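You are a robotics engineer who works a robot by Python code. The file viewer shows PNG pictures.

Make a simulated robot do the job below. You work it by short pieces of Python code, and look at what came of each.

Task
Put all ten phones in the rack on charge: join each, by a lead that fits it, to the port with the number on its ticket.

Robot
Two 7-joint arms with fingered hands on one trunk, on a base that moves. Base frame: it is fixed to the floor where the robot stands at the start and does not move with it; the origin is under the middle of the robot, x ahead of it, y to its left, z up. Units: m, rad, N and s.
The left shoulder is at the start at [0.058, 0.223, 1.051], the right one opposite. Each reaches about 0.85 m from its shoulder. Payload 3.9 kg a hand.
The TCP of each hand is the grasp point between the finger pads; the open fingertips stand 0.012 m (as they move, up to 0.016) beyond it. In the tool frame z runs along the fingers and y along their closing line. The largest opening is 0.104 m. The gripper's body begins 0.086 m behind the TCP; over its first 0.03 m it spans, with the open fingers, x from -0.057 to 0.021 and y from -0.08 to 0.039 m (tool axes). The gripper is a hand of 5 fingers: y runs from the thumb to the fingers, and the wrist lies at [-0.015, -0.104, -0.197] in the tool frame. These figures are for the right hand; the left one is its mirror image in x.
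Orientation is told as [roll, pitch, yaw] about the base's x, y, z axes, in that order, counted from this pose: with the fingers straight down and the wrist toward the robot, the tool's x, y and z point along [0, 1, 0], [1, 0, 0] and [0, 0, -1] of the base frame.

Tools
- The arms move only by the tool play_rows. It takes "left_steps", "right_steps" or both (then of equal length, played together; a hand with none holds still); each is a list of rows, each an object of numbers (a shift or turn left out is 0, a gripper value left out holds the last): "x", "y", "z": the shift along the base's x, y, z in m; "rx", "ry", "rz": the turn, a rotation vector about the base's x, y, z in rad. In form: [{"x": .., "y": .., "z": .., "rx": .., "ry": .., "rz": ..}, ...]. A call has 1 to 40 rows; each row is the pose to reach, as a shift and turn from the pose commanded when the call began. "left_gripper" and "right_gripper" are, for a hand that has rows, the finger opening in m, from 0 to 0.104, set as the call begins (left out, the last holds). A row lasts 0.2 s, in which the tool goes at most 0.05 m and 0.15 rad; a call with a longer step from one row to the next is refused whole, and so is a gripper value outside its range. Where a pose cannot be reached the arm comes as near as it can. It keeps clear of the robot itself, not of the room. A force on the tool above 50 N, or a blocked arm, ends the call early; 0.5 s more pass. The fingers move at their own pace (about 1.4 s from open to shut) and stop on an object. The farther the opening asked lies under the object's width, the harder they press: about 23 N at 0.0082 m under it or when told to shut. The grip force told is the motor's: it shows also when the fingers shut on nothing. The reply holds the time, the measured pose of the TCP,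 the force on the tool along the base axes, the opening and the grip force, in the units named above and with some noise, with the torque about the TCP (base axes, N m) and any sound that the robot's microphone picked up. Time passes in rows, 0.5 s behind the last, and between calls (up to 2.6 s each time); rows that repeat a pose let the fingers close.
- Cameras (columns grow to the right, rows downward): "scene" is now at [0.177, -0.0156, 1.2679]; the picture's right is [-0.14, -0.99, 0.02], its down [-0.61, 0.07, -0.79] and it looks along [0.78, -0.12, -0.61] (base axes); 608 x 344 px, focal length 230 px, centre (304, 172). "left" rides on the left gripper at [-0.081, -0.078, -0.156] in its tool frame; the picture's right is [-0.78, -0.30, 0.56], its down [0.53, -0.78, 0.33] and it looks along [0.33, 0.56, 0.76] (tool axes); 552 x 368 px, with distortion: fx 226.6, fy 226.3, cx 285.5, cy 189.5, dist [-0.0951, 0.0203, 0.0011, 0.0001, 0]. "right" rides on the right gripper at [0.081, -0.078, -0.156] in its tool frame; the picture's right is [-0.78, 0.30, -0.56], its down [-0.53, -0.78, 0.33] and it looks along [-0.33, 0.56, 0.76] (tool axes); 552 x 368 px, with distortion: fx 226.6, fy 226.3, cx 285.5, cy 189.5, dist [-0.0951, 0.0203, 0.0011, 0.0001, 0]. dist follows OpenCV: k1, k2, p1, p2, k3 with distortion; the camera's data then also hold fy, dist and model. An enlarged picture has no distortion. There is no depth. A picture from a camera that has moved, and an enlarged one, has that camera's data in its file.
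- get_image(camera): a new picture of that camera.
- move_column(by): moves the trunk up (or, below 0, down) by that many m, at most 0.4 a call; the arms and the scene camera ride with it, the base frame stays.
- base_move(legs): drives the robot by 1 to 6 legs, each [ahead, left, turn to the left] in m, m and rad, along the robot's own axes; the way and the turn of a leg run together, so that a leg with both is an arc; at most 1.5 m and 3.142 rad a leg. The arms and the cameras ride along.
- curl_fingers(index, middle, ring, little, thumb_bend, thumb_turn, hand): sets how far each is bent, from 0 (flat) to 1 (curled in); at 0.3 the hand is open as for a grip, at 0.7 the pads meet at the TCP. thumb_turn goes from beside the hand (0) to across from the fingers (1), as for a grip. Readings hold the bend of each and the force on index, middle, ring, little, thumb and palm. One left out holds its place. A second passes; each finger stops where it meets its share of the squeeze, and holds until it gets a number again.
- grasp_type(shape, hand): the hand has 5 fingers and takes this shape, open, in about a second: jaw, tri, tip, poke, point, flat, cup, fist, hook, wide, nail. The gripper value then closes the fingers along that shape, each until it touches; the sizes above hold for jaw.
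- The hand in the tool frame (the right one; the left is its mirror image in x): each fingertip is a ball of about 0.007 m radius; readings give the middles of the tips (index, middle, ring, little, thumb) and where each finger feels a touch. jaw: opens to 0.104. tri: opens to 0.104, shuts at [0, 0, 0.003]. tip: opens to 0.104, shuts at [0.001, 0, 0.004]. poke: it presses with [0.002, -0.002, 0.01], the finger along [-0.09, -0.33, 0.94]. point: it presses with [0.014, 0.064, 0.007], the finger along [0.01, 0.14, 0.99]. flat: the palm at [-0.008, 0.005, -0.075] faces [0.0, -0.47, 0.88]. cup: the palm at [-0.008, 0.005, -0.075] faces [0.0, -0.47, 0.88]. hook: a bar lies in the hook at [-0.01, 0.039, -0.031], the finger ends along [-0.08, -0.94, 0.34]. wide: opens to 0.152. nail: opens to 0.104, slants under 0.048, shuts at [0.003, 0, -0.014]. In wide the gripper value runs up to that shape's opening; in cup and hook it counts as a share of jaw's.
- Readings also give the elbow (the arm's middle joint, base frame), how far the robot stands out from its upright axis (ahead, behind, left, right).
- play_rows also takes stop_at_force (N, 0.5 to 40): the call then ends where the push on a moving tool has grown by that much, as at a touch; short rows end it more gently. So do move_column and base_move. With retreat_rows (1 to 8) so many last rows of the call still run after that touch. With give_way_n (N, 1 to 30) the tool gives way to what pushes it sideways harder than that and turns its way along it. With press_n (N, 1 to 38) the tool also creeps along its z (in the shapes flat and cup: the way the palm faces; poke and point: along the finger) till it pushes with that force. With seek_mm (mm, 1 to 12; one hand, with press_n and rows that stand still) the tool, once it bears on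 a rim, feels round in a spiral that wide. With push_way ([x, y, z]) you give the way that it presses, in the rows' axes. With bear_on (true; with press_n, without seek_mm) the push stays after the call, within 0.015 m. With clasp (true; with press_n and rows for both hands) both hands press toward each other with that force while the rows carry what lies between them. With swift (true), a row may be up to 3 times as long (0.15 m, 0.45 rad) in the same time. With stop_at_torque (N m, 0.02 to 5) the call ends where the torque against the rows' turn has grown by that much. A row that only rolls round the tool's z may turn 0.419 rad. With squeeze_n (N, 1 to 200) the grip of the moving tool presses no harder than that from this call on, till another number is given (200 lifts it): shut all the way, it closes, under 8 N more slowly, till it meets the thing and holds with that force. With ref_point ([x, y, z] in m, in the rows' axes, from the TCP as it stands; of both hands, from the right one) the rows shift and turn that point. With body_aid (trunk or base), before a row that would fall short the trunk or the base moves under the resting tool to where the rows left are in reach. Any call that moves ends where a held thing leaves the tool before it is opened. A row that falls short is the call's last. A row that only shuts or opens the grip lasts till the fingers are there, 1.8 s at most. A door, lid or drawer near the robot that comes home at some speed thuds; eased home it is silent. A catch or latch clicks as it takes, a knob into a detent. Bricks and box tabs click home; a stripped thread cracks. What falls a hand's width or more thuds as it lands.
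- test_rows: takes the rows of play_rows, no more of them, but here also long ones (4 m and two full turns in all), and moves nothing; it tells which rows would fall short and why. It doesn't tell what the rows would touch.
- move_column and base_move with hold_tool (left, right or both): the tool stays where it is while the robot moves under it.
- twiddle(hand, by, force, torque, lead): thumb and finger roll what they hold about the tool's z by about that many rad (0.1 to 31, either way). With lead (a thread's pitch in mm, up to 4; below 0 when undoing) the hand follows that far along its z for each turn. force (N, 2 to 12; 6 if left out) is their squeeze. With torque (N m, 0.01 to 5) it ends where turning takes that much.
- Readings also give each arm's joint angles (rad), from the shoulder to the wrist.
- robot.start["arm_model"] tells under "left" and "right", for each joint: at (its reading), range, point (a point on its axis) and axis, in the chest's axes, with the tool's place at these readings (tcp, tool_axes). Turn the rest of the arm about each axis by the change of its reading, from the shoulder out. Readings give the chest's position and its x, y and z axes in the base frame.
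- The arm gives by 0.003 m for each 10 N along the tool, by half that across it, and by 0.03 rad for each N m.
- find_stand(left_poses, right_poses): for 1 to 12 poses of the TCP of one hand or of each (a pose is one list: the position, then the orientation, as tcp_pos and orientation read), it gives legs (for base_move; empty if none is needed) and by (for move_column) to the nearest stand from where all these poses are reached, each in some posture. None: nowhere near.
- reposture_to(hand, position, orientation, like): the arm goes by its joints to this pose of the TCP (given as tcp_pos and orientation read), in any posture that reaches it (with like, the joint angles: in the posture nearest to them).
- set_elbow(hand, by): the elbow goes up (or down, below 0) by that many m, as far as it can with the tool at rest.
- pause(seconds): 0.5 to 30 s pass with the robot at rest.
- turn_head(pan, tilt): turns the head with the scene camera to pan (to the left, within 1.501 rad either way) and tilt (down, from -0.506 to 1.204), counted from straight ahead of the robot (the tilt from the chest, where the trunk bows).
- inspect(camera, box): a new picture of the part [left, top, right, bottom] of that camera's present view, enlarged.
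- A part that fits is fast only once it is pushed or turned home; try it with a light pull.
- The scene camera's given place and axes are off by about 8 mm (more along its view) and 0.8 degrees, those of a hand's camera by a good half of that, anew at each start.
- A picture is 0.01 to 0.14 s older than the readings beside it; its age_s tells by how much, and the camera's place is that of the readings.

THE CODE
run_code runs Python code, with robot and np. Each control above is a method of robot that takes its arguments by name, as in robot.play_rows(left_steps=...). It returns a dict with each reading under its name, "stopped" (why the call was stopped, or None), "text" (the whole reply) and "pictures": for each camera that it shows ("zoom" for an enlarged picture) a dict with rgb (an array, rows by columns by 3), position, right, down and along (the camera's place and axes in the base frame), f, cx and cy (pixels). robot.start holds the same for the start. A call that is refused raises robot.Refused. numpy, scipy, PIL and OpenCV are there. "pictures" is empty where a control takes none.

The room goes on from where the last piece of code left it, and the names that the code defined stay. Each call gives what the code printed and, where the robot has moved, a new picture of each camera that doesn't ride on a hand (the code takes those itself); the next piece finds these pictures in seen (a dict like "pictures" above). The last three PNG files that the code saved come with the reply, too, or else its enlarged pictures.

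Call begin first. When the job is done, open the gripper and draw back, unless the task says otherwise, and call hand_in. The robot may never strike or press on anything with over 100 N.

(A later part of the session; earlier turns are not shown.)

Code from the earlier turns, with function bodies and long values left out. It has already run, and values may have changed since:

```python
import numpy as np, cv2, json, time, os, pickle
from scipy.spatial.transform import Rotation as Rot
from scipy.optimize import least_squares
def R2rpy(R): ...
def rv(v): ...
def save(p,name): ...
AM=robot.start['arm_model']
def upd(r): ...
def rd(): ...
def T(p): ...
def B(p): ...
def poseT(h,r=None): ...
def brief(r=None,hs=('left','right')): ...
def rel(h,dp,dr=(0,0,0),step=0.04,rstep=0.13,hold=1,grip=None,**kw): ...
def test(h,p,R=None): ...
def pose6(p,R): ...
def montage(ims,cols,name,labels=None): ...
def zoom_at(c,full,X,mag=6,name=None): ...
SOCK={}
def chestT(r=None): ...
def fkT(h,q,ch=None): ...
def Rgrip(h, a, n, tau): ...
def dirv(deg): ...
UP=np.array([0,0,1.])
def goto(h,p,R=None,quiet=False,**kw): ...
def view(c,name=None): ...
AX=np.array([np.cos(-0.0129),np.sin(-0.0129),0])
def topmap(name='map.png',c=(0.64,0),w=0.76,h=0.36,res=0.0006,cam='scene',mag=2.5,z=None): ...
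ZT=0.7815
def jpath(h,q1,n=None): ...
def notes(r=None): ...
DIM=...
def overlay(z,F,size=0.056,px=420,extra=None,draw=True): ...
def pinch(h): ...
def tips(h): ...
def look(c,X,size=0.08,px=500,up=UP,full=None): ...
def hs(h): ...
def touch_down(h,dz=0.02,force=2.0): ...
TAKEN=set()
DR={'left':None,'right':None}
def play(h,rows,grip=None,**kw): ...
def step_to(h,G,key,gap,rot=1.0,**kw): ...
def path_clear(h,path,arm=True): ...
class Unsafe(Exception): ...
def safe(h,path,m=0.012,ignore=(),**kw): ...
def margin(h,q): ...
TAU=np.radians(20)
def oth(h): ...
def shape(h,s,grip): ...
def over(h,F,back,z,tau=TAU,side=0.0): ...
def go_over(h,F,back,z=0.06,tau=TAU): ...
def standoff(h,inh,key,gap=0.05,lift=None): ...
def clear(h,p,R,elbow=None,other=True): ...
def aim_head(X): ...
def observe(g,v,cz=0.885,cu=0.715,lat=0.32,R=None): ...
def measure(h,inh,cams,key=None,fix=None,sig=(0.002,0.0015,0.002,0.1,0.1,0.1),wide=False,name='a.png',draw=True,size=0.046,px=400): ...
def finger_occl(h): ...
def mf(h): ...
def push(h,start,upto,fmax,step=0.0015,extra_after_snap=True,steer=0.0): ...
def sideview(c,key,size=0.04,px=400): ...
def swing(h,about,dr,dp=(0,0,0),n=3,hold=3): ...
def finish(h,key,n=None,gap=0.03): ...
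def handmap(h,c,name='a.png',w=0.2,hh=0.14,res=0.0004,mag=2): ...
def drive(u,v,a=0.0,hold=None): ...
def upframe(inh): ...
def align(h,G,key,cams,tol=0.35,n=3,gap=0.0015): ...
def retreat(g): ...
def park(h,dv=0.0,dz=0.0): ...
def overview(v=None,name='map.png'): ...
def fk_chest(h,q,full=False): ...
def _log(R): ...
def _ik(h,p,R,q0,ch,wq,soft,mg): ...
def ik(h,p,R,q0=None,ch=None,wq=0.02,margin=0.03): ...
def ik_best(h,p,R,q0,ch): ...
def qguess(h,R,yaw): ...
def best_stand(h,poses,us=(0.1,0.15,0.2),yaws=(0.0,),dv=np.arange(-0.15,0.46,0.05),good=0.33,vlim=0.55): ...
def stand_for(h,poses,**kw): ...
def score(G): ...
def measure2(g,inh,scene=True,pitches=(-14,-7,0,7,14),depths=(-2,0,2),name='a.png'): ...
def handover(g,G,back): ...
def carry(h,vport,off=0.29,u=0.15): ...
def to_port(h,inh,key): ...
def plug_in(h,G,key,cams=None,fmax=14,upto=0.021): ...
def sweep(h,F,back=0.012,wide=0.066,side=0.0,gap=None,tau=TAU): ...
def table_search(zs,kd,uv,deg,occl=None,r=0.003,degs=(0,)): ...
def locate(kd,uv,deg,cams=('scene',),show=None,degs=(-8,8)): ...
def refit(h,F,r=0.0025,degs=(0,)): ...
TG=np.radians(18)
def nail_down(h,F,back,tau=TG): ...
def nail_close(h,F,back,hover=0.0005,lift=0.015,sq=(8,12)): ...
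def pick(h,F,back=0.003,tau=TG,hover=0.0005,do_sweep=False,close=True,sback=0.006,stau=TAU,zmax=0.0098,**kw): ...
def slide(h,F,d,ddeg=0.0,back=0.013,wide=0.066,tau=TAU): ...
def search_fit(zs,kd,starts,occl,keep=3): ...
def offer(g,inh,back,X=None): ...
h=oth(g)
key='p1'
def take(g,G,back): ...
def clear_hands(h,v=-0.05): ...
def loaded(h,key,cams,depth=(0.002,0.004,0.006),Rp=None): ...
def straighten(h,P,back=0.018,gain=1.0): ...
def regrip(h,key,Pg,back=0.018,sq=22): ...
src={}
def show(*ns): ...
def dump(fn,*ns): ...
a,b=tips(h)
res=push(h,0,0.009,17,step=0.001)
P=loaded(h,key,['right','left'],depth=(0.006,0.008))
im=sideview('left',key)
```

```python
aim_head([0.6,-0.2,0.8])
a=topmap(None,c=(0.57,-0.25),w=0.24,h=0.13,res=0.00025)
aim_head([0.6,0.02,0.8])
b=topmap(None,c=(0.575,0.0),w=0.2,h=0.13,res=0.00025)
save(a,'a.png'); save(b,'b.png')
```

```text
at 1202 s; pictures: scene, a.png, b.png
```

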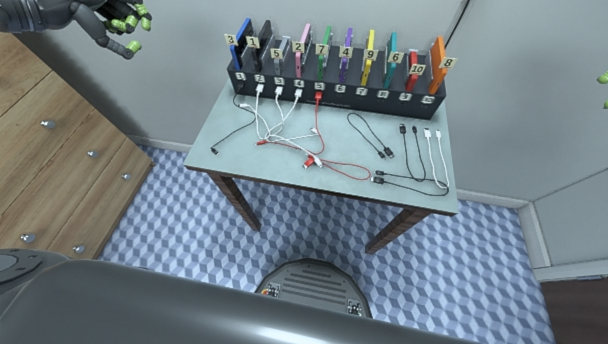

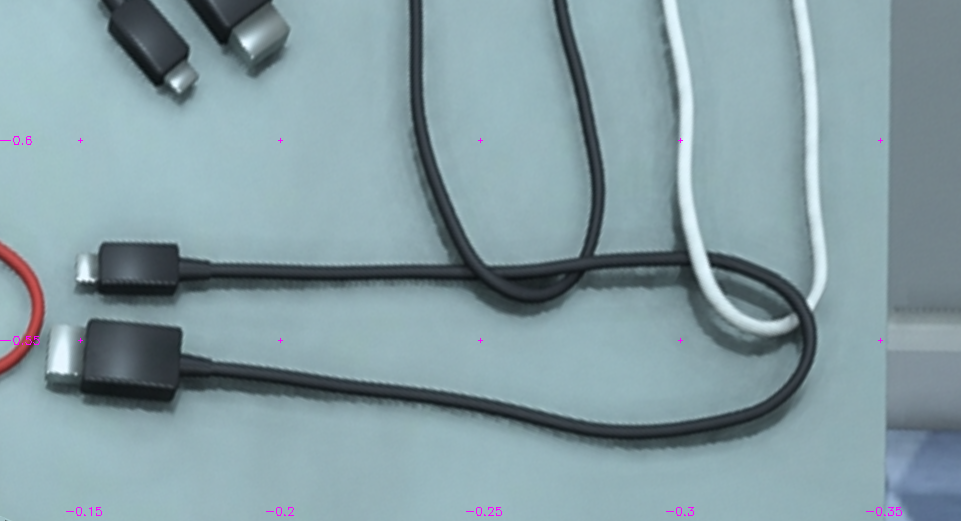

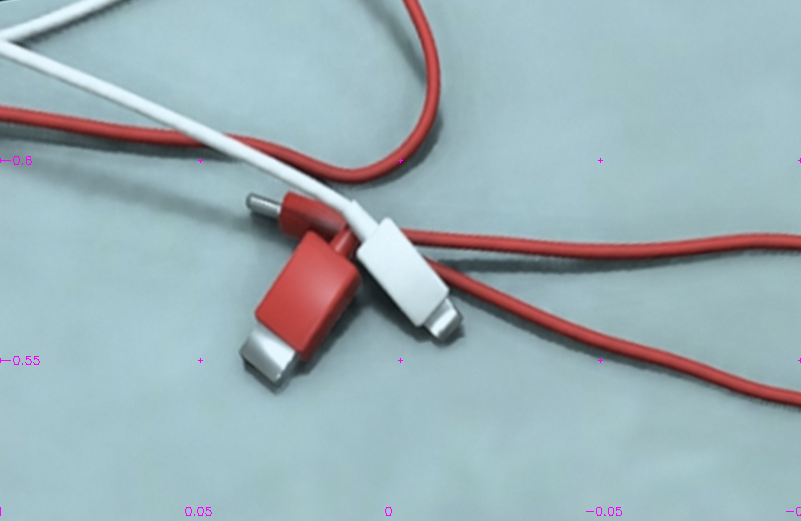

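```python
code='''
def enter(h,G,key,cams=None,fmax=8.5,upto=0.017):
    if score(G)<0.45*sum(n for i,n in G['inl']): raise Unsafe('poor fit')
    G=align(h,G,key,cams or [h,oth(h)]); ims=G['ims']; e,w=G['err']
    if max(abs(e[1]),abs(e[2]))>0.7: montage(ims,3,'a.png'); raise Unsafe('not aligned')
    step_to(h,G,key,0.0005,rot=0.0,hold=1); res=push(h,-0.0005,upto,fmax)
    montage(ims+[sideview(oth(h),key)],3,'a.png'); return G,res
def seat(h,key,cams=None,back=0.018,fmax=(11,12.5,14,15),Rp=None,depth=(0.002,0.004,0.006)):
    ims=[]; snap=False
    for fm in fmax:
        P=loaded(h,key,cams or [h,oth(h)],depth=depth,Rp=Rp); e,w=P['err']; ims+=P['ims']
        if e[0]<1.2: print('not entered'); break
        if max(abs(w[1]),abs(w[2]))>2.0: straighten(h,P,back,1.2)
        if 'snap' in notes(): snap=True; break
        tot,snap,st=push(h,0,0.004,fm,step=0.001)
        if snap or st: break
    montage(ims[-5:]+[sideview(oth(h),key)],3,'b.png'); return snap
'''
open('/workdir/runs/start0/lib47.py','w').write(code); exec(code)
aim_head([0.63,-0.19,0.8])
g='left'; F=locate('A',(0.628,-0.191),-145,show='a.png')
stand_for(g,[over(g,F,0.003,0.01,TG)])
F,inh=pick(g,F,back=0.003,do_sweep=True,sback=0.004)
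```

```text
A [ 0.6299 -0.192   0.7855] -143.1 [(114, 122)]
stand [ 0.15  -0.051  0.002] margin 0.48
refit -143.6 [(68, 74)] moved [ 0.7 -0.8 -0. ]
sweep at tips z 15.5 15.8
refit -143.0 [(68, 84)] moved [-0.2  1.  -0. ]
no line-up [(72, 108)] [-0.0001  0.0001  0.0002]
nails down, tips z 12.0 13.0 [None, None, None, None, [0.002, -0.0206, -0.007]]
at 1227 s; pictures: scene, a.png, p.png
```

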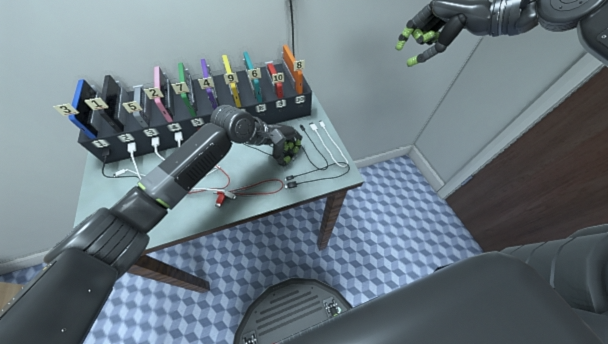

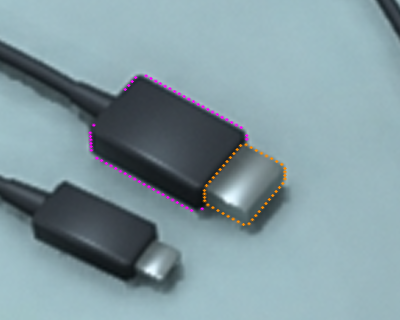

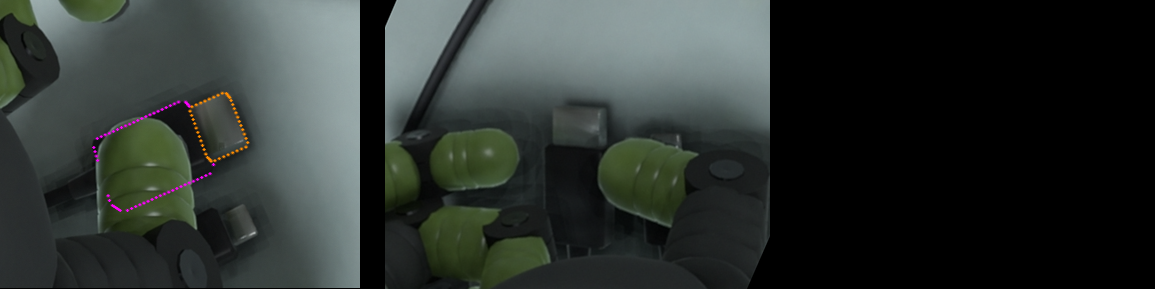

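```python
code='''
def sweep(h,F,back=0.012,wide=0.066,side=0.0,gap=None,tau=TAU):
    shape(h,'tip',gap or DIM[F['kd']][1]+0.005); go_over(h,F,back,0.05,tau); goto(h,*over(h,F,back,0.02,tau,side=side),hold=1)
    touch_down(h,0.018); a,b=tips(h); z=(a[2]+b[2])/2-ZT; print('sweep at tips z %.1f %.1f'%((a[2]-ZT)*1000,(b[2]-ZT)*1000))
    if z<0.0105: rel(h,[0,0,0.001],hold=0); play(h,[{}]*6,grip=wide)
    else:
        g0=rd()[h+'_finger_gap']
        for w in(g0+0.012,g0+0.026):
            play(h,[{}]*4,grip=w); print(' drag',mf(h).round(1))
            if mf(h)[2]<1: touch_down(h,0.01,1.5)
        rel(h,[0,0,0.0005],hold=0); play(h,[{}]*4,grip=wide)
    rel(h,[0,0,0.045],step=0.02)
'''
open('/workdir/runs/start0/lib48.py','w').write(code); exec(code)
rel(g,[0,0,0.04],step=0.02)
sweep(g,F,back=0.010)
handmap(g,F['o'],'a.png',w=0.14,hh=0.12,res=0.0003,mag=3);
```

```text
sweep at tips z 14.1 14.9
 drag [ 0.1 -0.1  0.5]
 drag [-0.2 -0.   0.4]
at 1243 s; pictures: scene, a.png
```

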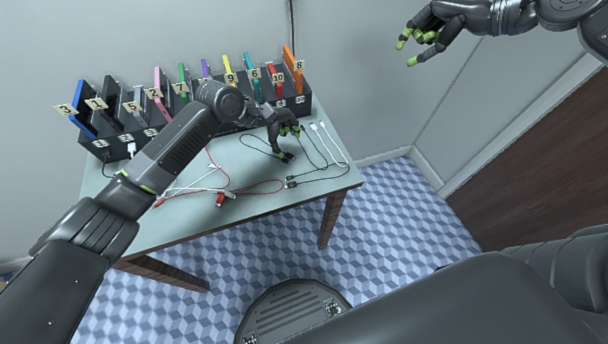

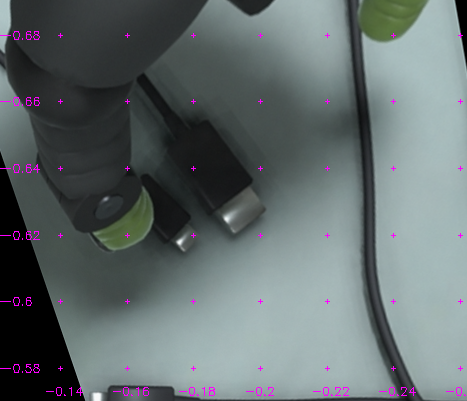

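```python
code='''
def drag(h,F,X,d,gap=0.05,tip=4,tau=TAU,n=4):
    # put the thumb (4) or the index (0) on the point X and drag by d
    shape(h,'tip',gap); R=Rgrip(h,dirv(F['deg']),UP,tau); t=np.array(rd()[h+'_fingertips'][tip]); p=np.r_[X[:2],ZT+0.024]-R@t
    safe(h,[(p+UP*0.025,R),(p,R)],hold=2,m=0.0); touch_down(h,0.02,2.5); a,b=tips(h); print('on it, tips z %.1f %.1f'%((a[2]-ZT)*1000,(b[2]-ZT)*1000),rd().get(h+'_touch'))
    for i in range(n):
        f=mf(h)[2] if i else 2; rel(h,np.r_[d[:2],0]/n+UP*np.clip(f-2,-2,2)*0.0004,step=0.004,hold=2); print(mf(h).round(1),end=' ')
    rel(h,[0,0,0.045],step=0.02)
'''
open('/workdir/runs/start0/lib49.py','w').write(code); exec(code)
S=table_search([zoom_at(g,view(g),[0.624,-0.173,ZT],5)],'M',(0.622,-0.1745),-145,finger_occl(g)); print(S['o'],S['deg'],S['inl'])
a=dirv(F['deg']); l=np.cross(UP,a); print((S['o']-F['o'])@a,(S['o']-F['o'])@l)
drag(g,F,S['o']-a*0.010+l*0.002,-l*0.015)
shape(g,'nail',0.022); go_over(g,F,0.003,0.05,TG)
handmap(g,F['o'],'a.png',w=0.14,hh=0.12,res=0.0003,mag=3);
```

```text
[ 0.6219 -0.1761  0.7846] -138.7 [(33, 62)]
-0.0026710402615155167 -0.017730426219809355
on it, tips z 14.2 15.5 [None, None, None, None, [0.0045, -0.036, 0.0101]]
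[-0.3 -0.1  0.5] [-0.   0.1  1. ] [-0.1  0.6  0.2] [-0.2  0.3  0. ]
at 1257 s; pictures: scene, a.png
```

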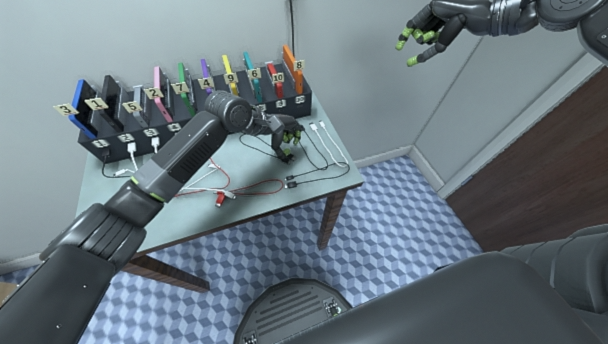

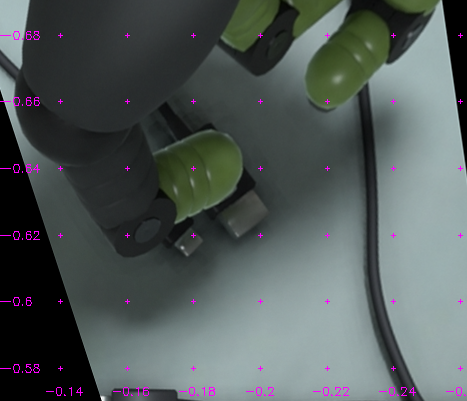

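```python
code='''
def nail_down(h,F,back,tau=TG,front=0.0):
    goto(h,*over(h,F,back,0.019,tau),hold=2); G=table_search([zoom_at(h,view(h),F['o'],6)],F['kd'],F['o'][:2],F['deg'],finger_occl(h),0.0015); i,n=G['inl'][0]
    if i>0.62*n and n>20 and np.linalg.norm((G['o']-F['o'])[:2])<0.0035:
        a,b=tips(h); d=G['o']-back*dirv(G['deg'])-(pinch(h)+(a+b)/2)/2; d[2]=0; print('line up',(d*1000).round(1),G['inl'],G['deg']); rel(h,d,hold=0); F=G
    else: print('no line-up',G['inl'],G['o']-F['o'])
    if front: rel(h,dirv(F['deg'])*front,step=0.01,hold=1)
    touch_down(h,0.017); a,b=tips(h); t=rd().get(h+'_touch'); print('nails down, tips z %.1f %.1f'%((a[2]-ZT)*1000,(b[2]-ZT)*1000),t)
    if front and (a[2]+b[2])/2-ZT<0.0105:
        rel(h,UP*0.0008,hold=0); rel(h,-dirv(F['deg'])*(front+np.sign(front)*0.003),step=0.004,hold=0); rel(h,dirv(F['deg'])*np.sign(front)*0.003,step=0.004,hold=1); print('slid',mf(h).round(1),notes())
        touch_down(h,0.005); a,b=tips(h); print('nails down, tips z %.1f %.1f'%((a[2]-ZT)*1000,(b[2]-ZT)*1000),rd().get(h+'_touch'))
    F['tipz']=(a[2]+b[2])/2-ZT; return F
def pick(h,F,back=0.003,tau=TG,hover=0.0005,do_sweep=False,close=True,sback=0.006,stau=TAU,zmax=0.0098,front=0.0,**kw):
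    ims=[]
    if do_sweep:
        shape(h,'tip',DIM[F['kd']][1]+0.005); go_over(h,F,sback,0.055,stau); F=refit(h,F); sweep(h,F,back=sback,tau=stau,**kw); shape(h,'nail',DIM[F['kd']][1]+0.006); go_over(h,F,back,0.05,tau); F=refit(h,F,degs=(-6,6))
    else: shape(h,'nail',DIM[F['kd']][1]+0.006); go_over(h,F,back,0.05,tau); F=refit(h,F)
    ims.append(overlay(F['zs'][0],F,0.08,px=360)); F=nail_down(h,F,back,tau,front); ims.append(look(h,F['o'],0.09,px=384,up=dirv(F['deg']))[0]); inh=None
    try:
        if close and F['tipz']<zmax:
            inh=nail_close(h,F,back,hover); ims.append(look(h,pinch(h),0.06,px=384,up=dirv(F['deg']))[0])
    finally: montage(ims,3,'p.png')
    return F,inh
'''
open('/workdir/runs/start0/lib50.py','w').write(code); exec(code)
F,inh=pick(g,F,back=0.003,front=0.018,close=False)
```

```text
refit -142.6 [(59, 84)] moved [-1.  -0.1 -0.1]
no line-up [(66, 107)] [0.0017 0.0004 0.0001]
nails down, tips z 6.5 6.7 [None, None, None, None, [0.002, -0.0209, -0.0064]]
slid [ 1.  -0.6  0.1] 
nails down, tips z 7.0 6.7 [None, None, None, None, [0.0023, -0.0205, -0.0083]]
at 1265 s; pictures: scene, p.png
```

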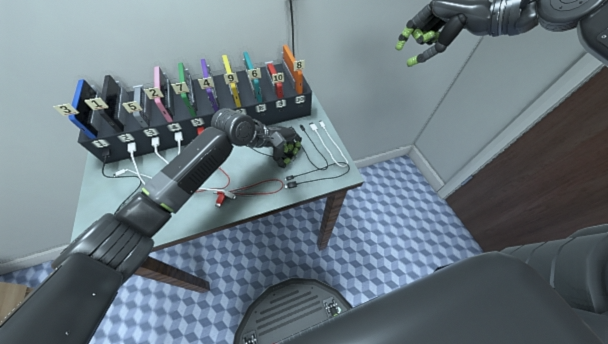

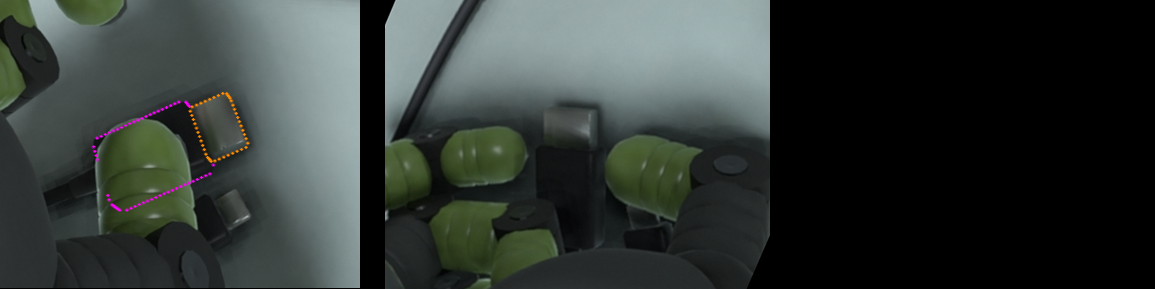

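```python
inh=nail_close(g,F,0.003); save(look(g,pinch(g),0.06,px=384,up=dirv(F['deg']))[0],'p.png')
G=offer(g,inh,0.018,X=[0.625,-0.085,0.935])
```

```text
closed 0.0124 [2.4, 2.4] [[-0.0019, 0.0082, -0.0135], [-0.0036, -0.0084, -0.0153]]
lifted 0.0113 [4.5, 4.5] [[-0.0022, 0.0073, -0.0129], [-0.0024, -0.0095, -0.0139]] 
Traceback (most recent call last):
  File "code122", line 1, in <module>
    inh=nail_close(g,F,0.003); save(look(g,pinch(g),0.06,px=384,up=dirv(F['deg']))[0],'p.png')
Unsafe: poor hold
at 1272 s; pictures: scene
```

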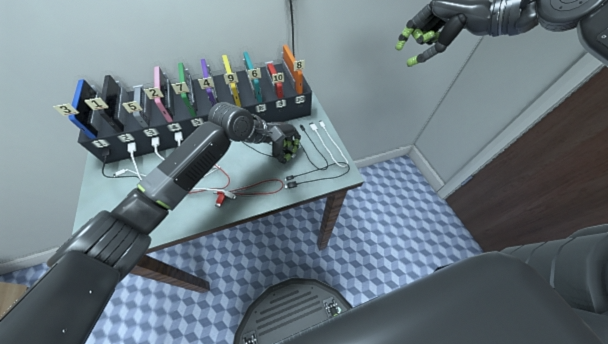

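```python
play(g,[{}]*7,squeeze_n=12); hs(g)
montage([look(g,pinch(g),0.06,px=400,up=dirv(F['deg']))[0],look('scene',pinch(g),0.08,px=400)[0]],2,'p.png')
print(rd()[g+'_fingertips'],rd()[g+'_touch'])
```

```text
left pinch [ 0.6327 -0.1897  0.8036] tips z 22.3 23.3 F [ 0.2  0.5 -0.2] meanF [0.13 0.14 0.  ] gap 0.0113 grip 4.7 ff [4.5, 0.0, 0.0, 0.0, 4.4, 0.0] 
[[-0.0028, 0.0116, -0.0142], [0.0074, -0.0029, -0.057], [0.0259, -0.0042, -0.0638], [0.0376, -0.0052, -0.0702], [-0.003, -0.0148, -0.0152]] [[-0.0025, 0.0066, -0.0138], None, None, None, [-0.0012, -0.0088, -0.0133]]
at 1274 s; pictures: scene, p.png
```

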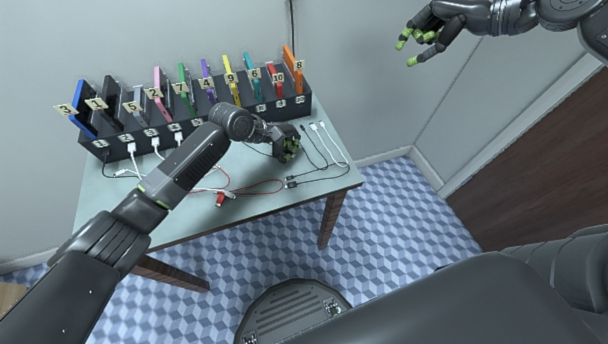

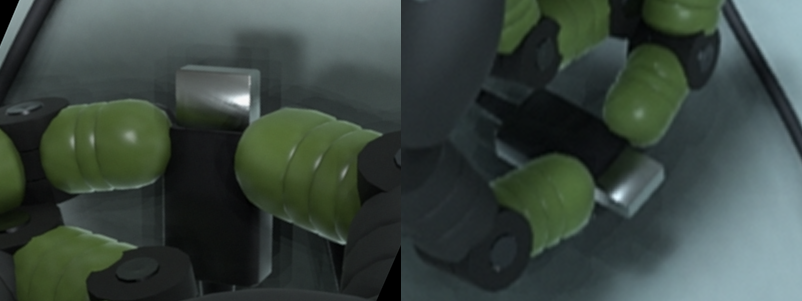

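```python
code='''
def put_down(h,kd,dz=0.03):
    touch_down(h,dz,1.5); rel(h,UP*0.004,hold=0,step=0.004); play(h,[{}]*5,grip=DIM[kd][1]+0.006,squeeze_n=5); rel(h,UP*0.03,step=0.015)
'''
open('/workdir/runs/start0/lib51.py','w').write(code); exec(code)
put_down(g,'A',0.02)
F,inh=pick(g,F,back=0.004,front=0.012)
```

```text
refit -142.1 [(66, 78)] moved [-0.7  0.6  0. ]
line up [-0.3 -0.6  0. ] [(73, 106)] -141.9
nails down, tips z 7.4 8.3 None
slid [0.7 0.3 0.4] 
nails down, tips z 6.1 7.0 None
closed 0.0108 [5.0, 5.2] [[-0.0022, 0.007, -0.0114], [-0.0019, -0.0089, -0.0128]]
lifted 0.0098 [11.1, 11.3] [[0.0002, 0.0078, -0.0092], [0.0002, -0.009, -0.01]]
at 1295 s; pictures: scene, p.png
```

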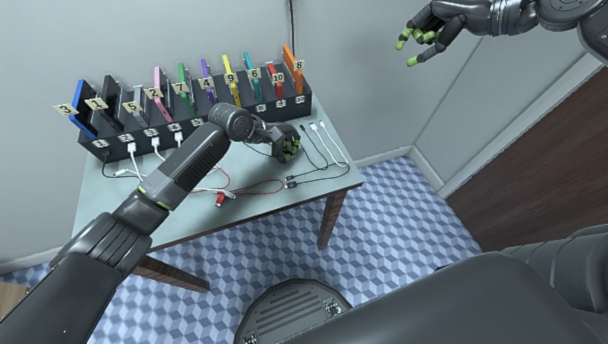

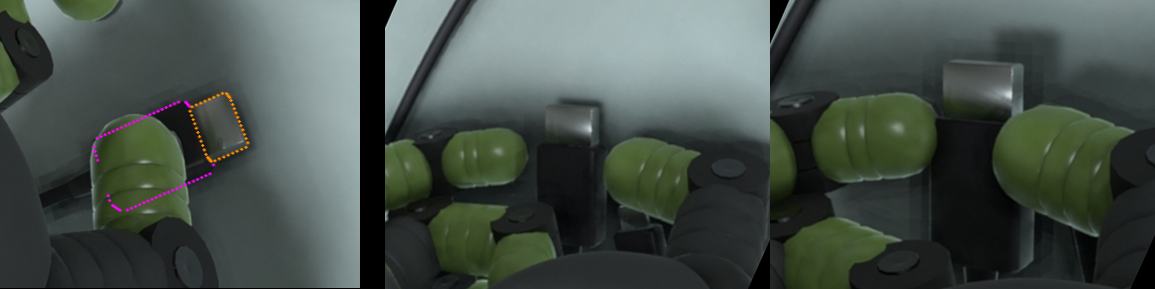

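```python
G=offer(g,inh,0.019,X=[0.625,-0.085,0.935])
```

```text
fix left [ 0.2  0.7  0.8  0.7 -0.1  0.1] n 5 worst 0.04
  fix right [-0.2  0.4 -0.7  0.4 -0.2 -0.3] n 5 worst 0.05
plug shift [-0.6 -0.8  0. ] [-0.   0.9 -0.4] [(37, 54), (63, 71), (66, 70)] giver pinch [-3.5  0.7  6.9]
at 1310 s; pictures: scene, a.png
```

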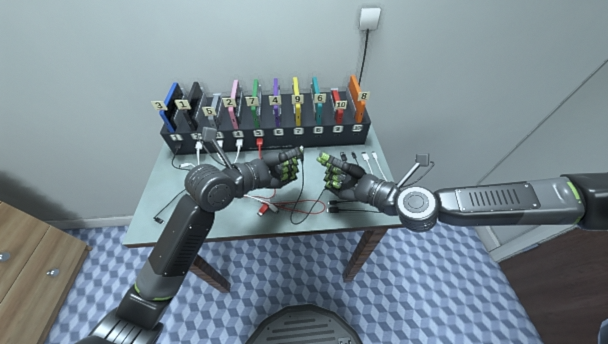

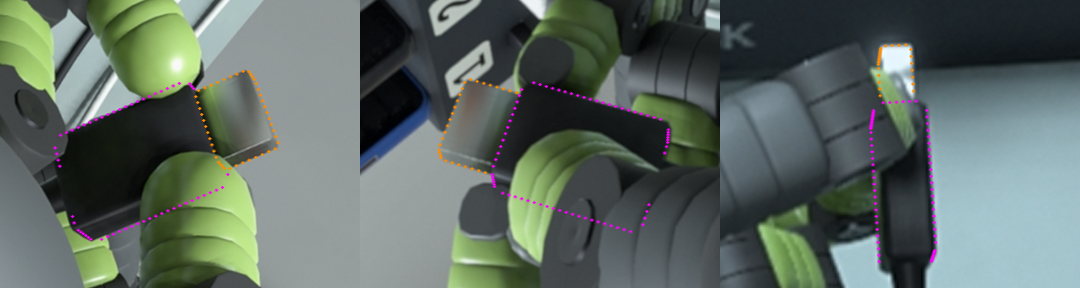

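```python
inh=handover(g,G,0.0185); h=oth(g); key='p7'
G=to_port(h,inh,key)
```

```text
in place [-1.1 -2.8 -0.4] [10.8, 14.0] [None, None, None, None, [0.0038, -0.0262, 0.0127]] 
receiver closed 0.0084 [6.6, 7.1] [-1.7 -1.4 -0.1] contact-centre [[0.5, -3.2, 0.7], [0.0, 4.2, 2.2]]
held 0.0074 [19.6, 0.0, 0.0, 0.1, 19.6, 0.0] contact-centre [[-0.9, -3.8, -0.2], [0.7, 5.3, -0.5]] 
base [0.152  0.1492 0.0035] cut short: leg 1
Traceback (most recent call last):
  File "code126", line 2, in <module>
    G=to_port(h,inh,key)
Unsafe: right out of reach 0.089 q [ 0.56  0.16 -0.45  1.71  2.63  1.8  -1.15]
at 1333 s; pictures: scene
```

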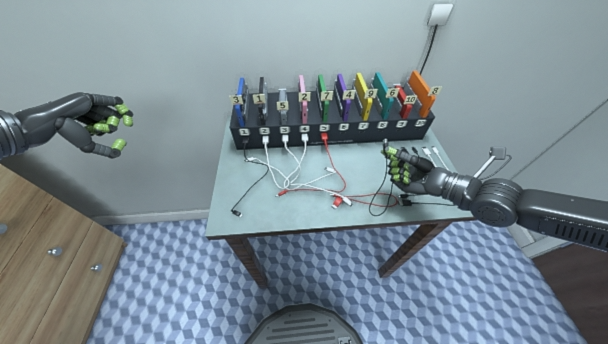

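```python
brief(); print(rd()['text'][-900:]); print(AM['right']['range']); print(T(rd()['right_elbow']))
p,R=standoff(h,inh,key,0.035); print(p,R2rpy(R))
print(test(h,p+[-0.02,0,0.05],R))
```

```text
left p [0.6076 0.4361 1.0214] rpy [-0.507 -0.302 -0.093] F [-0.6 -0.2  0.2] gap 0.0288 grip 0.0 q [0.225, 1.255, 0.099, 2.119, 1.457, -0.888, 0.527]
right p [ 0.607  -0.0867  0.9264] rpy [ 2.202  1.041 -0.004] F [-0.   0.1  0.5] gap 0.0062 grip 20.2 q [1.201, 1.442, -1.758, 2.061, 1.168, 0.227, 2.723]
-0.228]
right_contact_force: [0.0, 0.1, 0.5]
right_torque: [-0.01, 0.03, 0.0]
right_finger_gap: 0.0062
right_grip_force: 20.2
right_shape: tip
right_bend: [0.66, 1.0, 1.0, 1.0, 0.66, 1.0]
right_finger forces: [19.1, 0.0, 0.0, 0.0, 19.1, 0.1]
right_fingertips: [[0.0005, 0.0101, 0.0035], [-0.0073, -0.0014, -0.0585], [-0.0248, -0.0041, -0.065], [-0.0368, -0.006, -0.0713], [0.0003, -0.0141, 0.0022]]
right_touch: [[0.0011, 0.0068, 0.0045], -, -, -, [-0.0006, -0.0089, 0.0027]]
right_joint angles: [1.201, 1.442, -1.758, 2.061, 1.168, 0.227, 2.723]
right_elbow: [0.1468, -0.439, 1.1076]
trunk travel left (down, up): [-0.253, 0.139]
robot x, y, heading: [0.1814, 0.1116, -0.221]
stands out: [0.508, 0.393, 0.611, 0.613]
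chest position: [0.1714, 0.1139, 1.1377]
chest axes: [[0.9729, -0.2204, -0.0703], [0.2209, 0.9753, 0.0001], [0.0686, -0.0156, 0.9975]]
head pan, tilt: [-0.096, 0.84]
cut short: leg 1
[[-1.15192, 2.96706], [-0.40143, 2.56563], [-2.56563, 2.56563], [0.03491, 2.51327], [-2.86234, 2.86234], [-2.00713, 2.00713], [-3.00197, 3.00197]]
[ 0.2408 -0.3953  1.1076]
[ 0.716  -0.0875  0.8344] [ 0.6283 -0.     -1.5837]
every row is in reach
right fingertips at the last pose, as now bent (base frame): [[0.661, -0.252, 0.88], [0.62, -0.23, 0.926], [0.604, -0.224, 0.921], [0.591, -0.22, 0.919], [0.665, -0.228, 0.881]]
at 1333 s; pictures: scene
```

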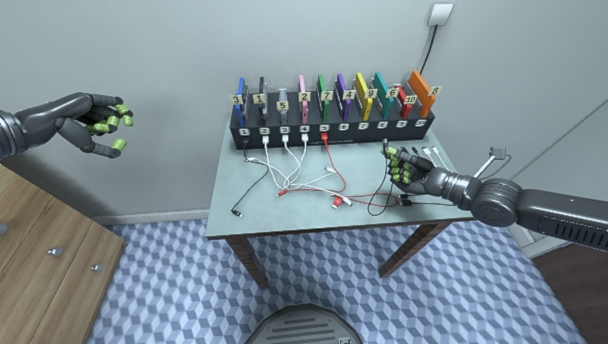

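```python
drive(0.15,0.03,hold=h); brief(hs=[h])
p,R=standoff(h,inh,key,0.035)
for X in ([0.62,-0.087,0.92],[0.66,-0.087,0.90],p+[-0.02,0,0.05]):
    w,e,q=path_clear(h,[(X,R)]); print(e,q.round(2))
```

```text
base [0.1499 0.0323 0.0025] 
right p [ 0.6067 -0.0859  0.9272] rpy [ 2.2    1.04  -0.008] F [0.1 0.5 0.2] gap 0.0062 grip 20.4 q [1.3, 1.141, -1.883, 2.192, 2.445, 0.436, 1.471]
0.09440568015463295 [ 0.45 -0.3  -0.51  1.96  2.07  2.01 -1.47]
0.09187558936370421 [ 0.55 -0.2  -0.52  1.8   2.25  2.01 -1.31]
0.10803415796714864 [ 0.66 -0.1  -0.59  1.65  2.45  2.01 -1.15]
at 1337 s; pictures: scene
```

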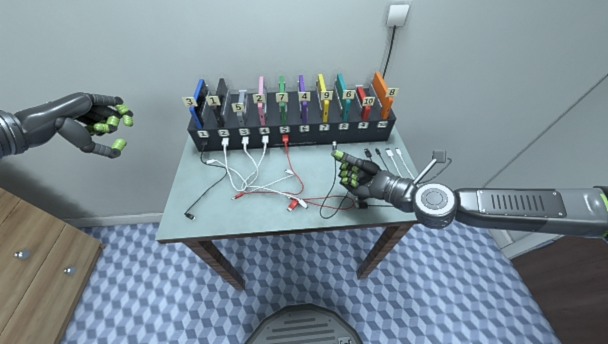

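```python
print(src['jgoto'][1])
q0=np.array(rd()[h+'_joint angles']); p0,R0_=poseT(h)
Rm=rv(Rot.from_matrix(R@R0_.T).as_rotvec()*0.5)@R0_
for X,RR in ((p0+[0,0,0.02],Rm),(p0+[0,0,0.02],R),(p0,R0_)):
    q1,e=ik_best(h,X,RR,qguess(h,RR,0),chestT()); print(q1.round(2),e)
    print([((fkT(h,q0+(q1-q0)*s)[0]-p0)*1000).round().tolist() for s in(0.25,0.5,0.75)])
```

```text
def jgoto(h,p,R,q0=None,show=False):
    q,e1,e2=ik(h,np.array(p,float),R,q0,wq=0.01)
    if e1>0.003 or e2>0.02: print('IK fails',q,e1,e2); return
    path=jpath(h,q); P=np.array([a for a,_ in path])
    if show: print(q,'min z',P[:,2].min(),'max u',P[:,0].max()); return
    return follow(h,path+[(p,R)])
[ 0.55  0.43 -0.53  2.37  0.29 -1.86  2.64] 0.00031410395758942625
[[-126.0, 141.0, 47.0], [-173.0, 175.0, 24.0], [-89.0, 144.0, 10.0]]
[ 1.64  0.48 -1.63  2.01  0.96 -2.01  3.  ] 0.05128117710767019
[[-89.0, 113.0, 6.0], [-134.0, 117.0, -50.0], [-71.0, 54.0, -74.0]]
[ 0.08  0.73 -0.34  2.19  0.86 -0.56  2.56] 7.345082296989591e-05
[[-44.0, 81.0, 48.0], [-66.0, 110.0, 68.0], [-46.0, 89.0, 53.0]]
at 1337 s; pictures: none, as the robot has not moved
```

```python
def unflip_plan(h,goal,dz=0.02,q6=-0.5):
    q0=np.array(rd()[h+'_joint angles']); p0=fkT(h,q0)[0]; lo,hi=np.array(AM[h]['range']).T; qg=np.array(goal)
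    def f(x):
        q1=np.r_[x[:5],q6,x[5]]
        return np.concatenate([(fkT(h,q0+(q1-q0)*s)[0]-p0-[0,0,dz*s])*w for s,w in((0.33,15),(0.66,15),(1,30))]+[(q1-qg)*0.3,(q1-q0)*0.15])
    s=least_squares(f,np.delete(q0,5),bounds=(np.delete(lo,5)+0.02,np.delete(hi,5)-0.02)); q1=np.r_[s.x[:5],q6,s.x[5]]
    print(q1.round(2),[((fkT(h,q0+(q1-q0)*s)[0]-p0)*1000).round().tolist() for s in(0.25,0.5,0.75,1)],'turn',Rot.from_matrix(fkT(h,q1)[1]@fkT(h,q0)[1].T).as_rotvec().round(2)); return q1
q1=unflip_plan(h,[0.7,0.8,-0.8,2.1,0.8,-0.6,2.5])
path=jpath(h,q1); print(path_clear(h,path))
```

```text
[ 1.03  1.18 -1.29  1.98  2.35 -0.5   2.26] [[3.0, 10.0, 8.0], [5.0, 13.0, 15.0], [3.0, 8.0, 18.0], [-1.0, -3.0, 19.0]] turn [0.34 0.68 0.26]
({'table': (0.08669711212898804, 9), 'rack': (0.15632402556958314, 5), 'phones': (0.13962454722351514, 13), 'tickets': (0.1469110203578877, 13), 'wall': (0.31270284324761144, 13), 'p5': (0.17651648902716915, 1), 'p1': (0.36142695138313286, 1), 'p4': (0.21338146057804872, 1), 'p2': (0.3084340731695036, 1), 'p3': (0.25841136529019854, 1), 'other': (0.3882180070110348, 1), 'room': (0.5369987662985676, 19)}, np.float64(4.41168340091121e-06), array([ 1.3181,  1.1862, -1.64  ,  1.9795,  2.611 , -0.4298,  2.0531]))
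at 1337 s; pictures: none, as the robot has not moved
```

```python
pe,Re=path[-1]
r=upd(robot.reposture_to(hand=h,position=B(pe).tolist(),orientation=list(pose6(pe,Re))[3:],like=q1.tolist())); brief(hs=[h]); print(notes())
p,R=standoff(h,inh,key,0.035)
for X in ([0.62,-0.087,0.93],[0.66,-0.087,0.90],p+[-0.02,0,0.05]):
    w,e,q=path_clear(h,[(X,R)]); print(e,q.round(2))
```

```text
Traceback (most recent call last):
  File "code131", line 2, in <module>
    r=upd(robot.reposture_to(hand=h,position=B(pe).tolist(),orientation=list(pose6(pe,Re))[3:],like=q1.tolist())); brief(hs=[h]); print(notes())
          ~~~~~~~~~~~~~~~~~~^^^^^^^^^^^^^^^^^^^^^^^^^^^^^^^^^^^^^^^^^^^^^^^^^^^^^^^^^^^^^^^^^^^^^^^^^^^^^^^^^^^^
Refused: orientation must be a list of 3 entries
at 1337 s; pictures: none, as the robot has not moved
```

```python
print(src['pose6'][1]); ps=pose6(pe,Re); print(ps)
def repost(h,p,R,q):
    ps=list(np.array(pose6(p,R),dtype=object).ravel()); ps=[float(x) for x in np.hstack(ps)]
    r=upd(robot.reposture_to(hand=h,position=ps[:3],orientation=ps[3:],like=[float(x) for x in q])); DR[h]=None; brief(hs=[h]); print(notes())
repost(h,pe,Re,q1)
p,R=standoff(h,inh,key,0.035)
for X in ([0.62,-0.087,0.93],[0.66,-0.087,0.90],p+[-0.02,0,0.05]):
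    w,e,q=path_clear(h,[(X,R)]); print(e,q.round(2))
```

```text
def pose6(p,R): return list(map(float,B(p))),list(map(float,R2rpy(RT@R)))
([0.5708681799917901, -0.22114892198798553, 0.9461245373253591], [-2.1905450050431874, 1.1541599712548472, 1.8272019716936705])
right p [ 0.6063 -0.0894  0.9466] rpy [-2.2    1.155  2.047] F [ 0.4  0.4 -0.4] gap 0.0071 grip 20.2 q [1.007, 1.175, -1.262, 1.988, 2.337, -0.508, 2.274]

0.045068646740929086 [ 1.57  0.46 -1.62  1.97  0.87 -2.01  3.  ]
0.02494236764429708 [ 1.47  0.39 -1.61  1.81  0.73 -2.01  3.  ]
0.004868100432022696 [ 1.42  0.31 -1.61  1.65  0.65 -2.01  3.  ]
at 1340 s; pictures: scene
```

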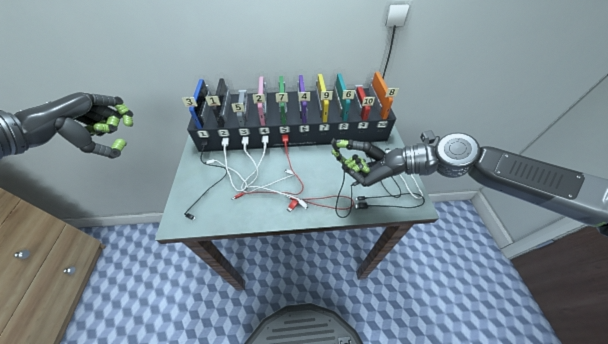

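```python
code='''
def half_up(h,R,q6=-1.15):
    p0,R0_=poseT(h); w=Rot.from_matrix(R@R0_.T).as_rotvec(); q=np.array(rd()[h+'_joint angles']); best=0
    if q[5]<q6: return
    for s in np.arange(0.1,1.01,0.1):
        q,e1,e2=ik(h,p0,rv(w*s)@R0_,q,wq=0.01,margin=0.0)
        if e1+0.1*e2>0.002 or margin(h,q).min()<0.12: break
        best=s
        if q[5]<q6: break
    if best: safe(h,[(p0,rv(w*best)@R0_)],rstep=0.1,hold=0)
    print('half up',round(best,1),rd()[h+'_joint angles'])
def to_port(h,inh,key):
    p,R=standoff(h,inh,key,0.035); half_up(h,R); carry(h,SOCK[key][1]); print(rd()[h+'_joint angles']); safe(h,[(p+[-0.02,0,0.05],R),(p,R)],step=0.02,rstep=0.1,hold=2,m=0.004)
    observe(oth(h),SOCK[key][1],lat=0.33); return measure(h,inh,[h,oth(h)],key,wide=True,name='a.png')
def repost(h,p,R,q):
    a,b=pose6(p,R); r=upd(robot.reposture_to(hand=h,position=a,orientation=b,like=[float(x) for x in q])); DR[h]=None; brief(hs=[h]); print(notes())
'''
open('/workdir/runs/start0/lib52.py','w').write(code); exec(code)
G=to_port(h,inh,key)
```

```text
half up 0.1 [1.236, 1.189, -1.428, 2.056, 1.962, -0.532, 2.649]
base [0.1479 0.1995 0.0005] 
[1.049, 1.447, -1.229, 1.765, 2.499, -0.902, 1.986]
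  fix right [ 0.  -0.1  0.1  0.5 -0.2  0.2] n 5 worst 0.04
  fix left [ 0.6  1.1 -0.2  1.1 -1.3  0.1] n 5 worst 0.07
plug shift [ 0.3  1.1 -1.7] [ 3.  -0.2  4. ] [(70, 88), (84, 90)] pinch in plug [-18.9   0.3   1.8]
  tip-socket mm (in,left,up) [-32.73   1.6   -1.8 ] rot deg (roll,pitch,yaw) [ 3.3 -0.2  4.2]
at 1356 s; pictures: scene, a.png
```

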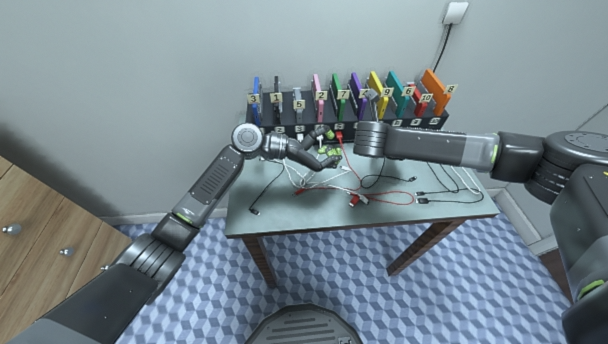

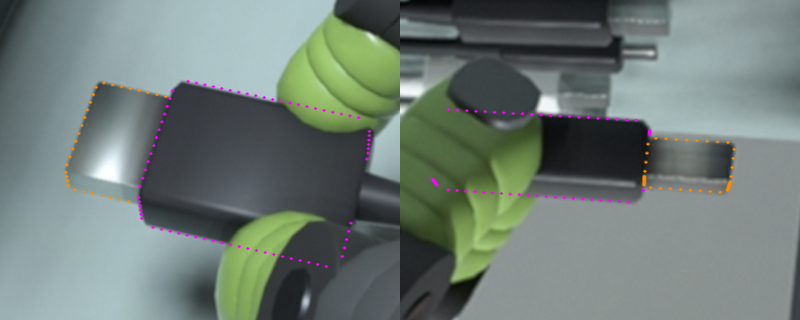

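```python
G,res=enter(h,G,key); print(res)
snap=res[1] or (not res[2] and seat(h,key)); print(snap)
```

```text
fix right [ 0.1  0.6  0.9  0.5 -0.6 -0.4] n 5 worst 0.05
  fix left [ 0.6  1.  -0.1  1.1 -1.5  0. ] n 5 worst 0.08
plug shift [-0.1  0.2  0.2] [-1.1  0.4 -0.1] [(72, 92), (70, 82)] pinch in plug [-18.8   0.1   1.4]
  tip-socket mm (in,left,up) [-3.35  1.21  1.29] rot deg (roll,pitch,yaw) [-0.5  0.4  0.8]
  fix right [-0.8  0.   0.7 -0.6 -0.3  0.3] n 5 worst 0.04
  fix left [ 0.8  1.  -0.2  0.8 -0.9 -0.5] n 5 worst 0.06
plug shift [-0.   0.1  0. ] [-0.  -0.5 -0.2] [(74, 94), (74, 80)] pinch in plug [-18.8  -0.1   1.6]
  tip-socket mm (in,left,up) [-1.34 -0.07  0.08] rot deg (roll,pitch,yaw) [-0.4 -0.1  0.6]
push  1.0:[-0.8, -0.4, 0.3]  2.5:[-2.3, -0.2, -0.2]  4.0:[-3.4, -0.6, 0.2]  5.5:[-5.0, -0.8, 0.1]  7.0:[-6.7, -0.8, 0.6]  8.5:[-9.2, -0.5, 0.6]
(0.008499999999999999, False, None)
  fix right [-0.4 -0.9  0.8  0.1 -0.5 -0.4] n 4 worst 0.05
  fix left [ 0.6  0.6 -0.1  1.2 -0.3 -0.4] n 4 worst 0.09
  tip-socket mm (in,left,up) [ 3.72  0.15 -0.42] rot deg (roll,pitch,yaw) [-0.7  0.5  4.6]
  fit [(47, 61), (37, 47)]
straighten by [ 0.   2.2 -0.2] [-9.6 -1.3  0.3] 
push  1.0:[-9.9, -1.0, 0.4]  2.0:[-11.8, -0.9, 0.6]
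  fix right [ 0.3  0.3  0.4  0.5 -0.6 -0.5] n 4 worst 0.05
  fix left [ 0.5  0.8 -0.1  1.2 -0.3 -0.3] n 4 worst 0.09
  tip-socket mm (in,left,up) [ 4.46 -0.11 -0.69] rot deg (roll,pitch,yaw) [-0.1  0.8  0.5]
  fit [(38, 63), (35, 45)]
push  1.0:[-12.7, -0.8, 0.8]
  fix right [-0.   0.2  1.2  0.   0.2 -0.1] n 4 worst 0.02
  fix left [ 0.5  0.7 -0.1  1.5 -0.5 -0.2] n 4 worst 0.1
  tip-socket mm (in,left,up) [ 5.   -0.04 -0.59] rot deg (roll,pitch,yaw) [-0.7  0.4  0.1]
  fit [(33, 61), (33, 40)]
push  1.0:[-14.3, -1.4, 0.7]
  fix right [-0.1  0.2  1.2 -0.1  0.2 -0. ] n 4 worst 0.02
  fix left [ 0.8  1.9  0.   1.2 -0.7 -0.3] n 4 worst 0.1
  tip-socket mm (in,left,up) [ 5.23 -0.1  -1.03] rot deg (roll,pitch,yaw) [0.3 2.4 0.4]
  fit [(41, 61), (29, 43)]
straighten by [ 0.   0.2 -1.1] [-8.8  0.3  0.7] heard: snap
True
at 1373 s; pictures: scene, a.png, b.png
```

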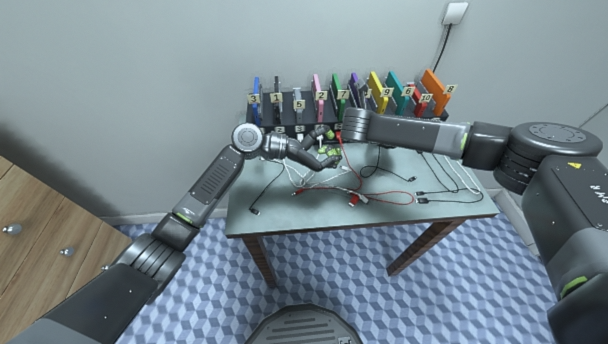

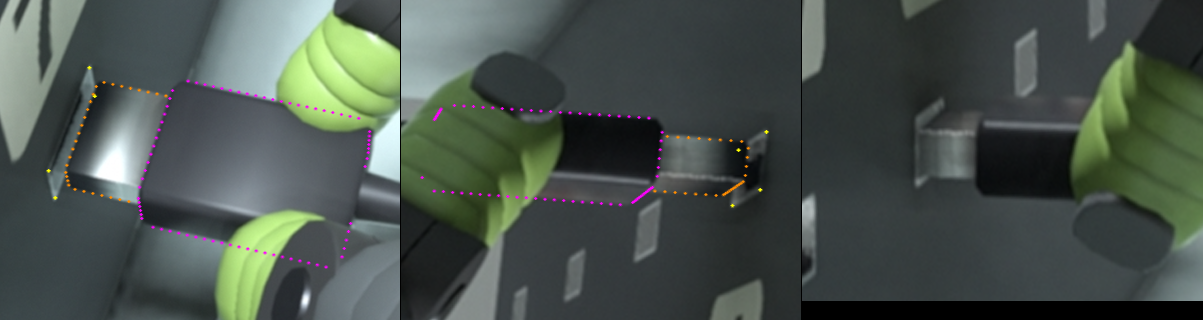

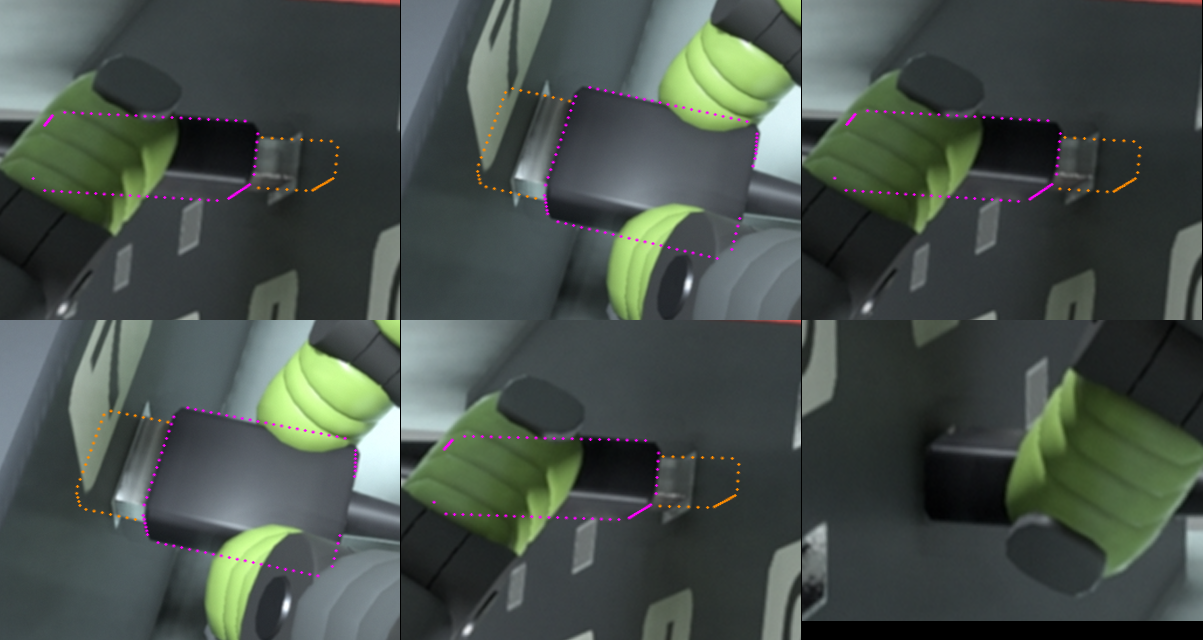

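```python
finish(h,key); im=sideview(oth(h),key); clear_hands(h,v=-0.1); overview(); save(im,'a.png'); brief()
```

```text
pushed 9.4 pull [ 1.6 -2.   1.2] 
base [ 0.15   -0.0983 -0.0045] 
left p [0.6109 0.2886 1.0591] rpy [-0.501 -0.301 -0.108] F [-0.1 -0.  -0.1] gap 0.0288 grip 0.1 q [0.763, 1.71, -0.628, 1.843, 2.232, -0.654, -0.077]
right p [ 0.6097 -0.4888  1.0581] rpy [ 0.501 -0.304  0.097] F [0.4 0.3 0.1] gap 0.0303 grip 0.0 q [1.712, 1.637, -1.482, 1.838, 2.07, -0.749, 0.024]
at 1399 s; pictures: scene, map.png, a.png
```

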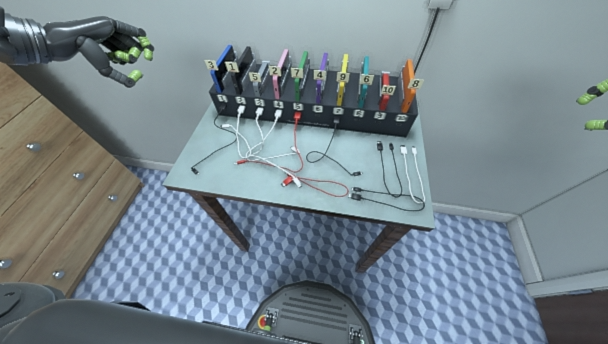

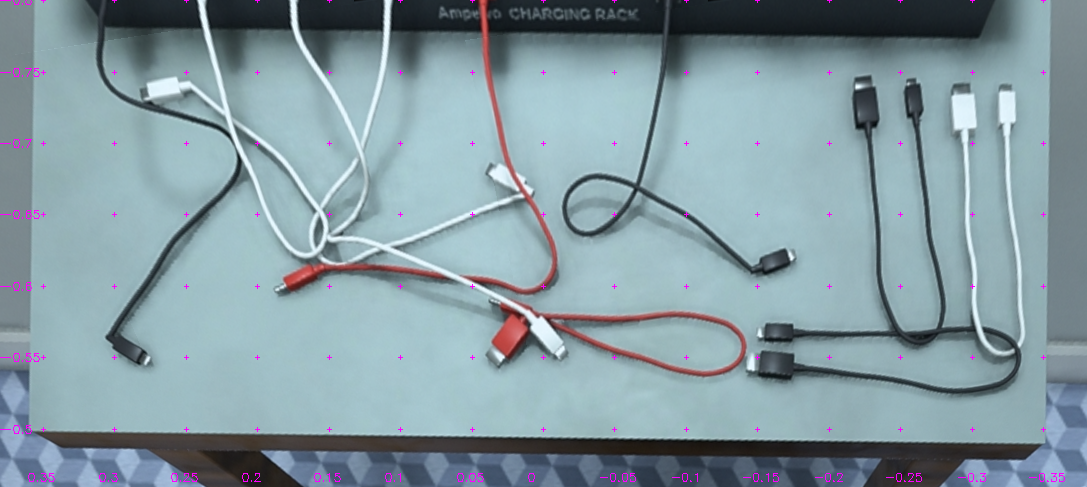

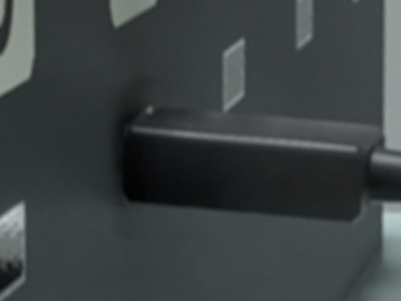

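```python
aim_head([0.72,-0.225,0.8])
g='left'; F=locate('A',(0.736,-0.225),1,show='a.png')
tau=np.radians(21)
st,m=best_stand(g,[over(g,F,0.003,0.01,tau)]); print(st,m)
st2,m2=best_stand('right',[over('right',F,0.003,0.01,tau)]); print(st2,m2)
for hh in('left','right'):
    print(hh,{k:round(v[0],3) for k,v in clear(hh,*over(hh,F,0.004,0.008,tau),other=False).items()})
```

```text
A [ 0.7364 -0.224   0.7854] 6.8 [(122, 122)]
[ 0.1   -0.474  0.   ] 0.39
[ 0.1   -0.075  0.   ] 0.41
left {'table': -0.001, 'rack': 0.034, 'phones': 0.012, 'tickets': 0.008, 'wall': 0.164, 'p5': 0.197, 'p1': 0.435, 'p4': 0.256, 'p2': 0.376, 'p3': 0.316, 'p7': 0.08, 'room': 0.691}
right {'table': 0.0, 'rack': 0.036, 'phones': 0.024, 'tickets': 0.024, 'wall': 0.19, 'p5': 0.185, 'p1': 0.383, 'p4': 0.228, 'p2': 0.329, 'p3': 0.277, 'p7': 0.083, 'room': 0.798}
at 1400 s; pictures: scene, a.png
```

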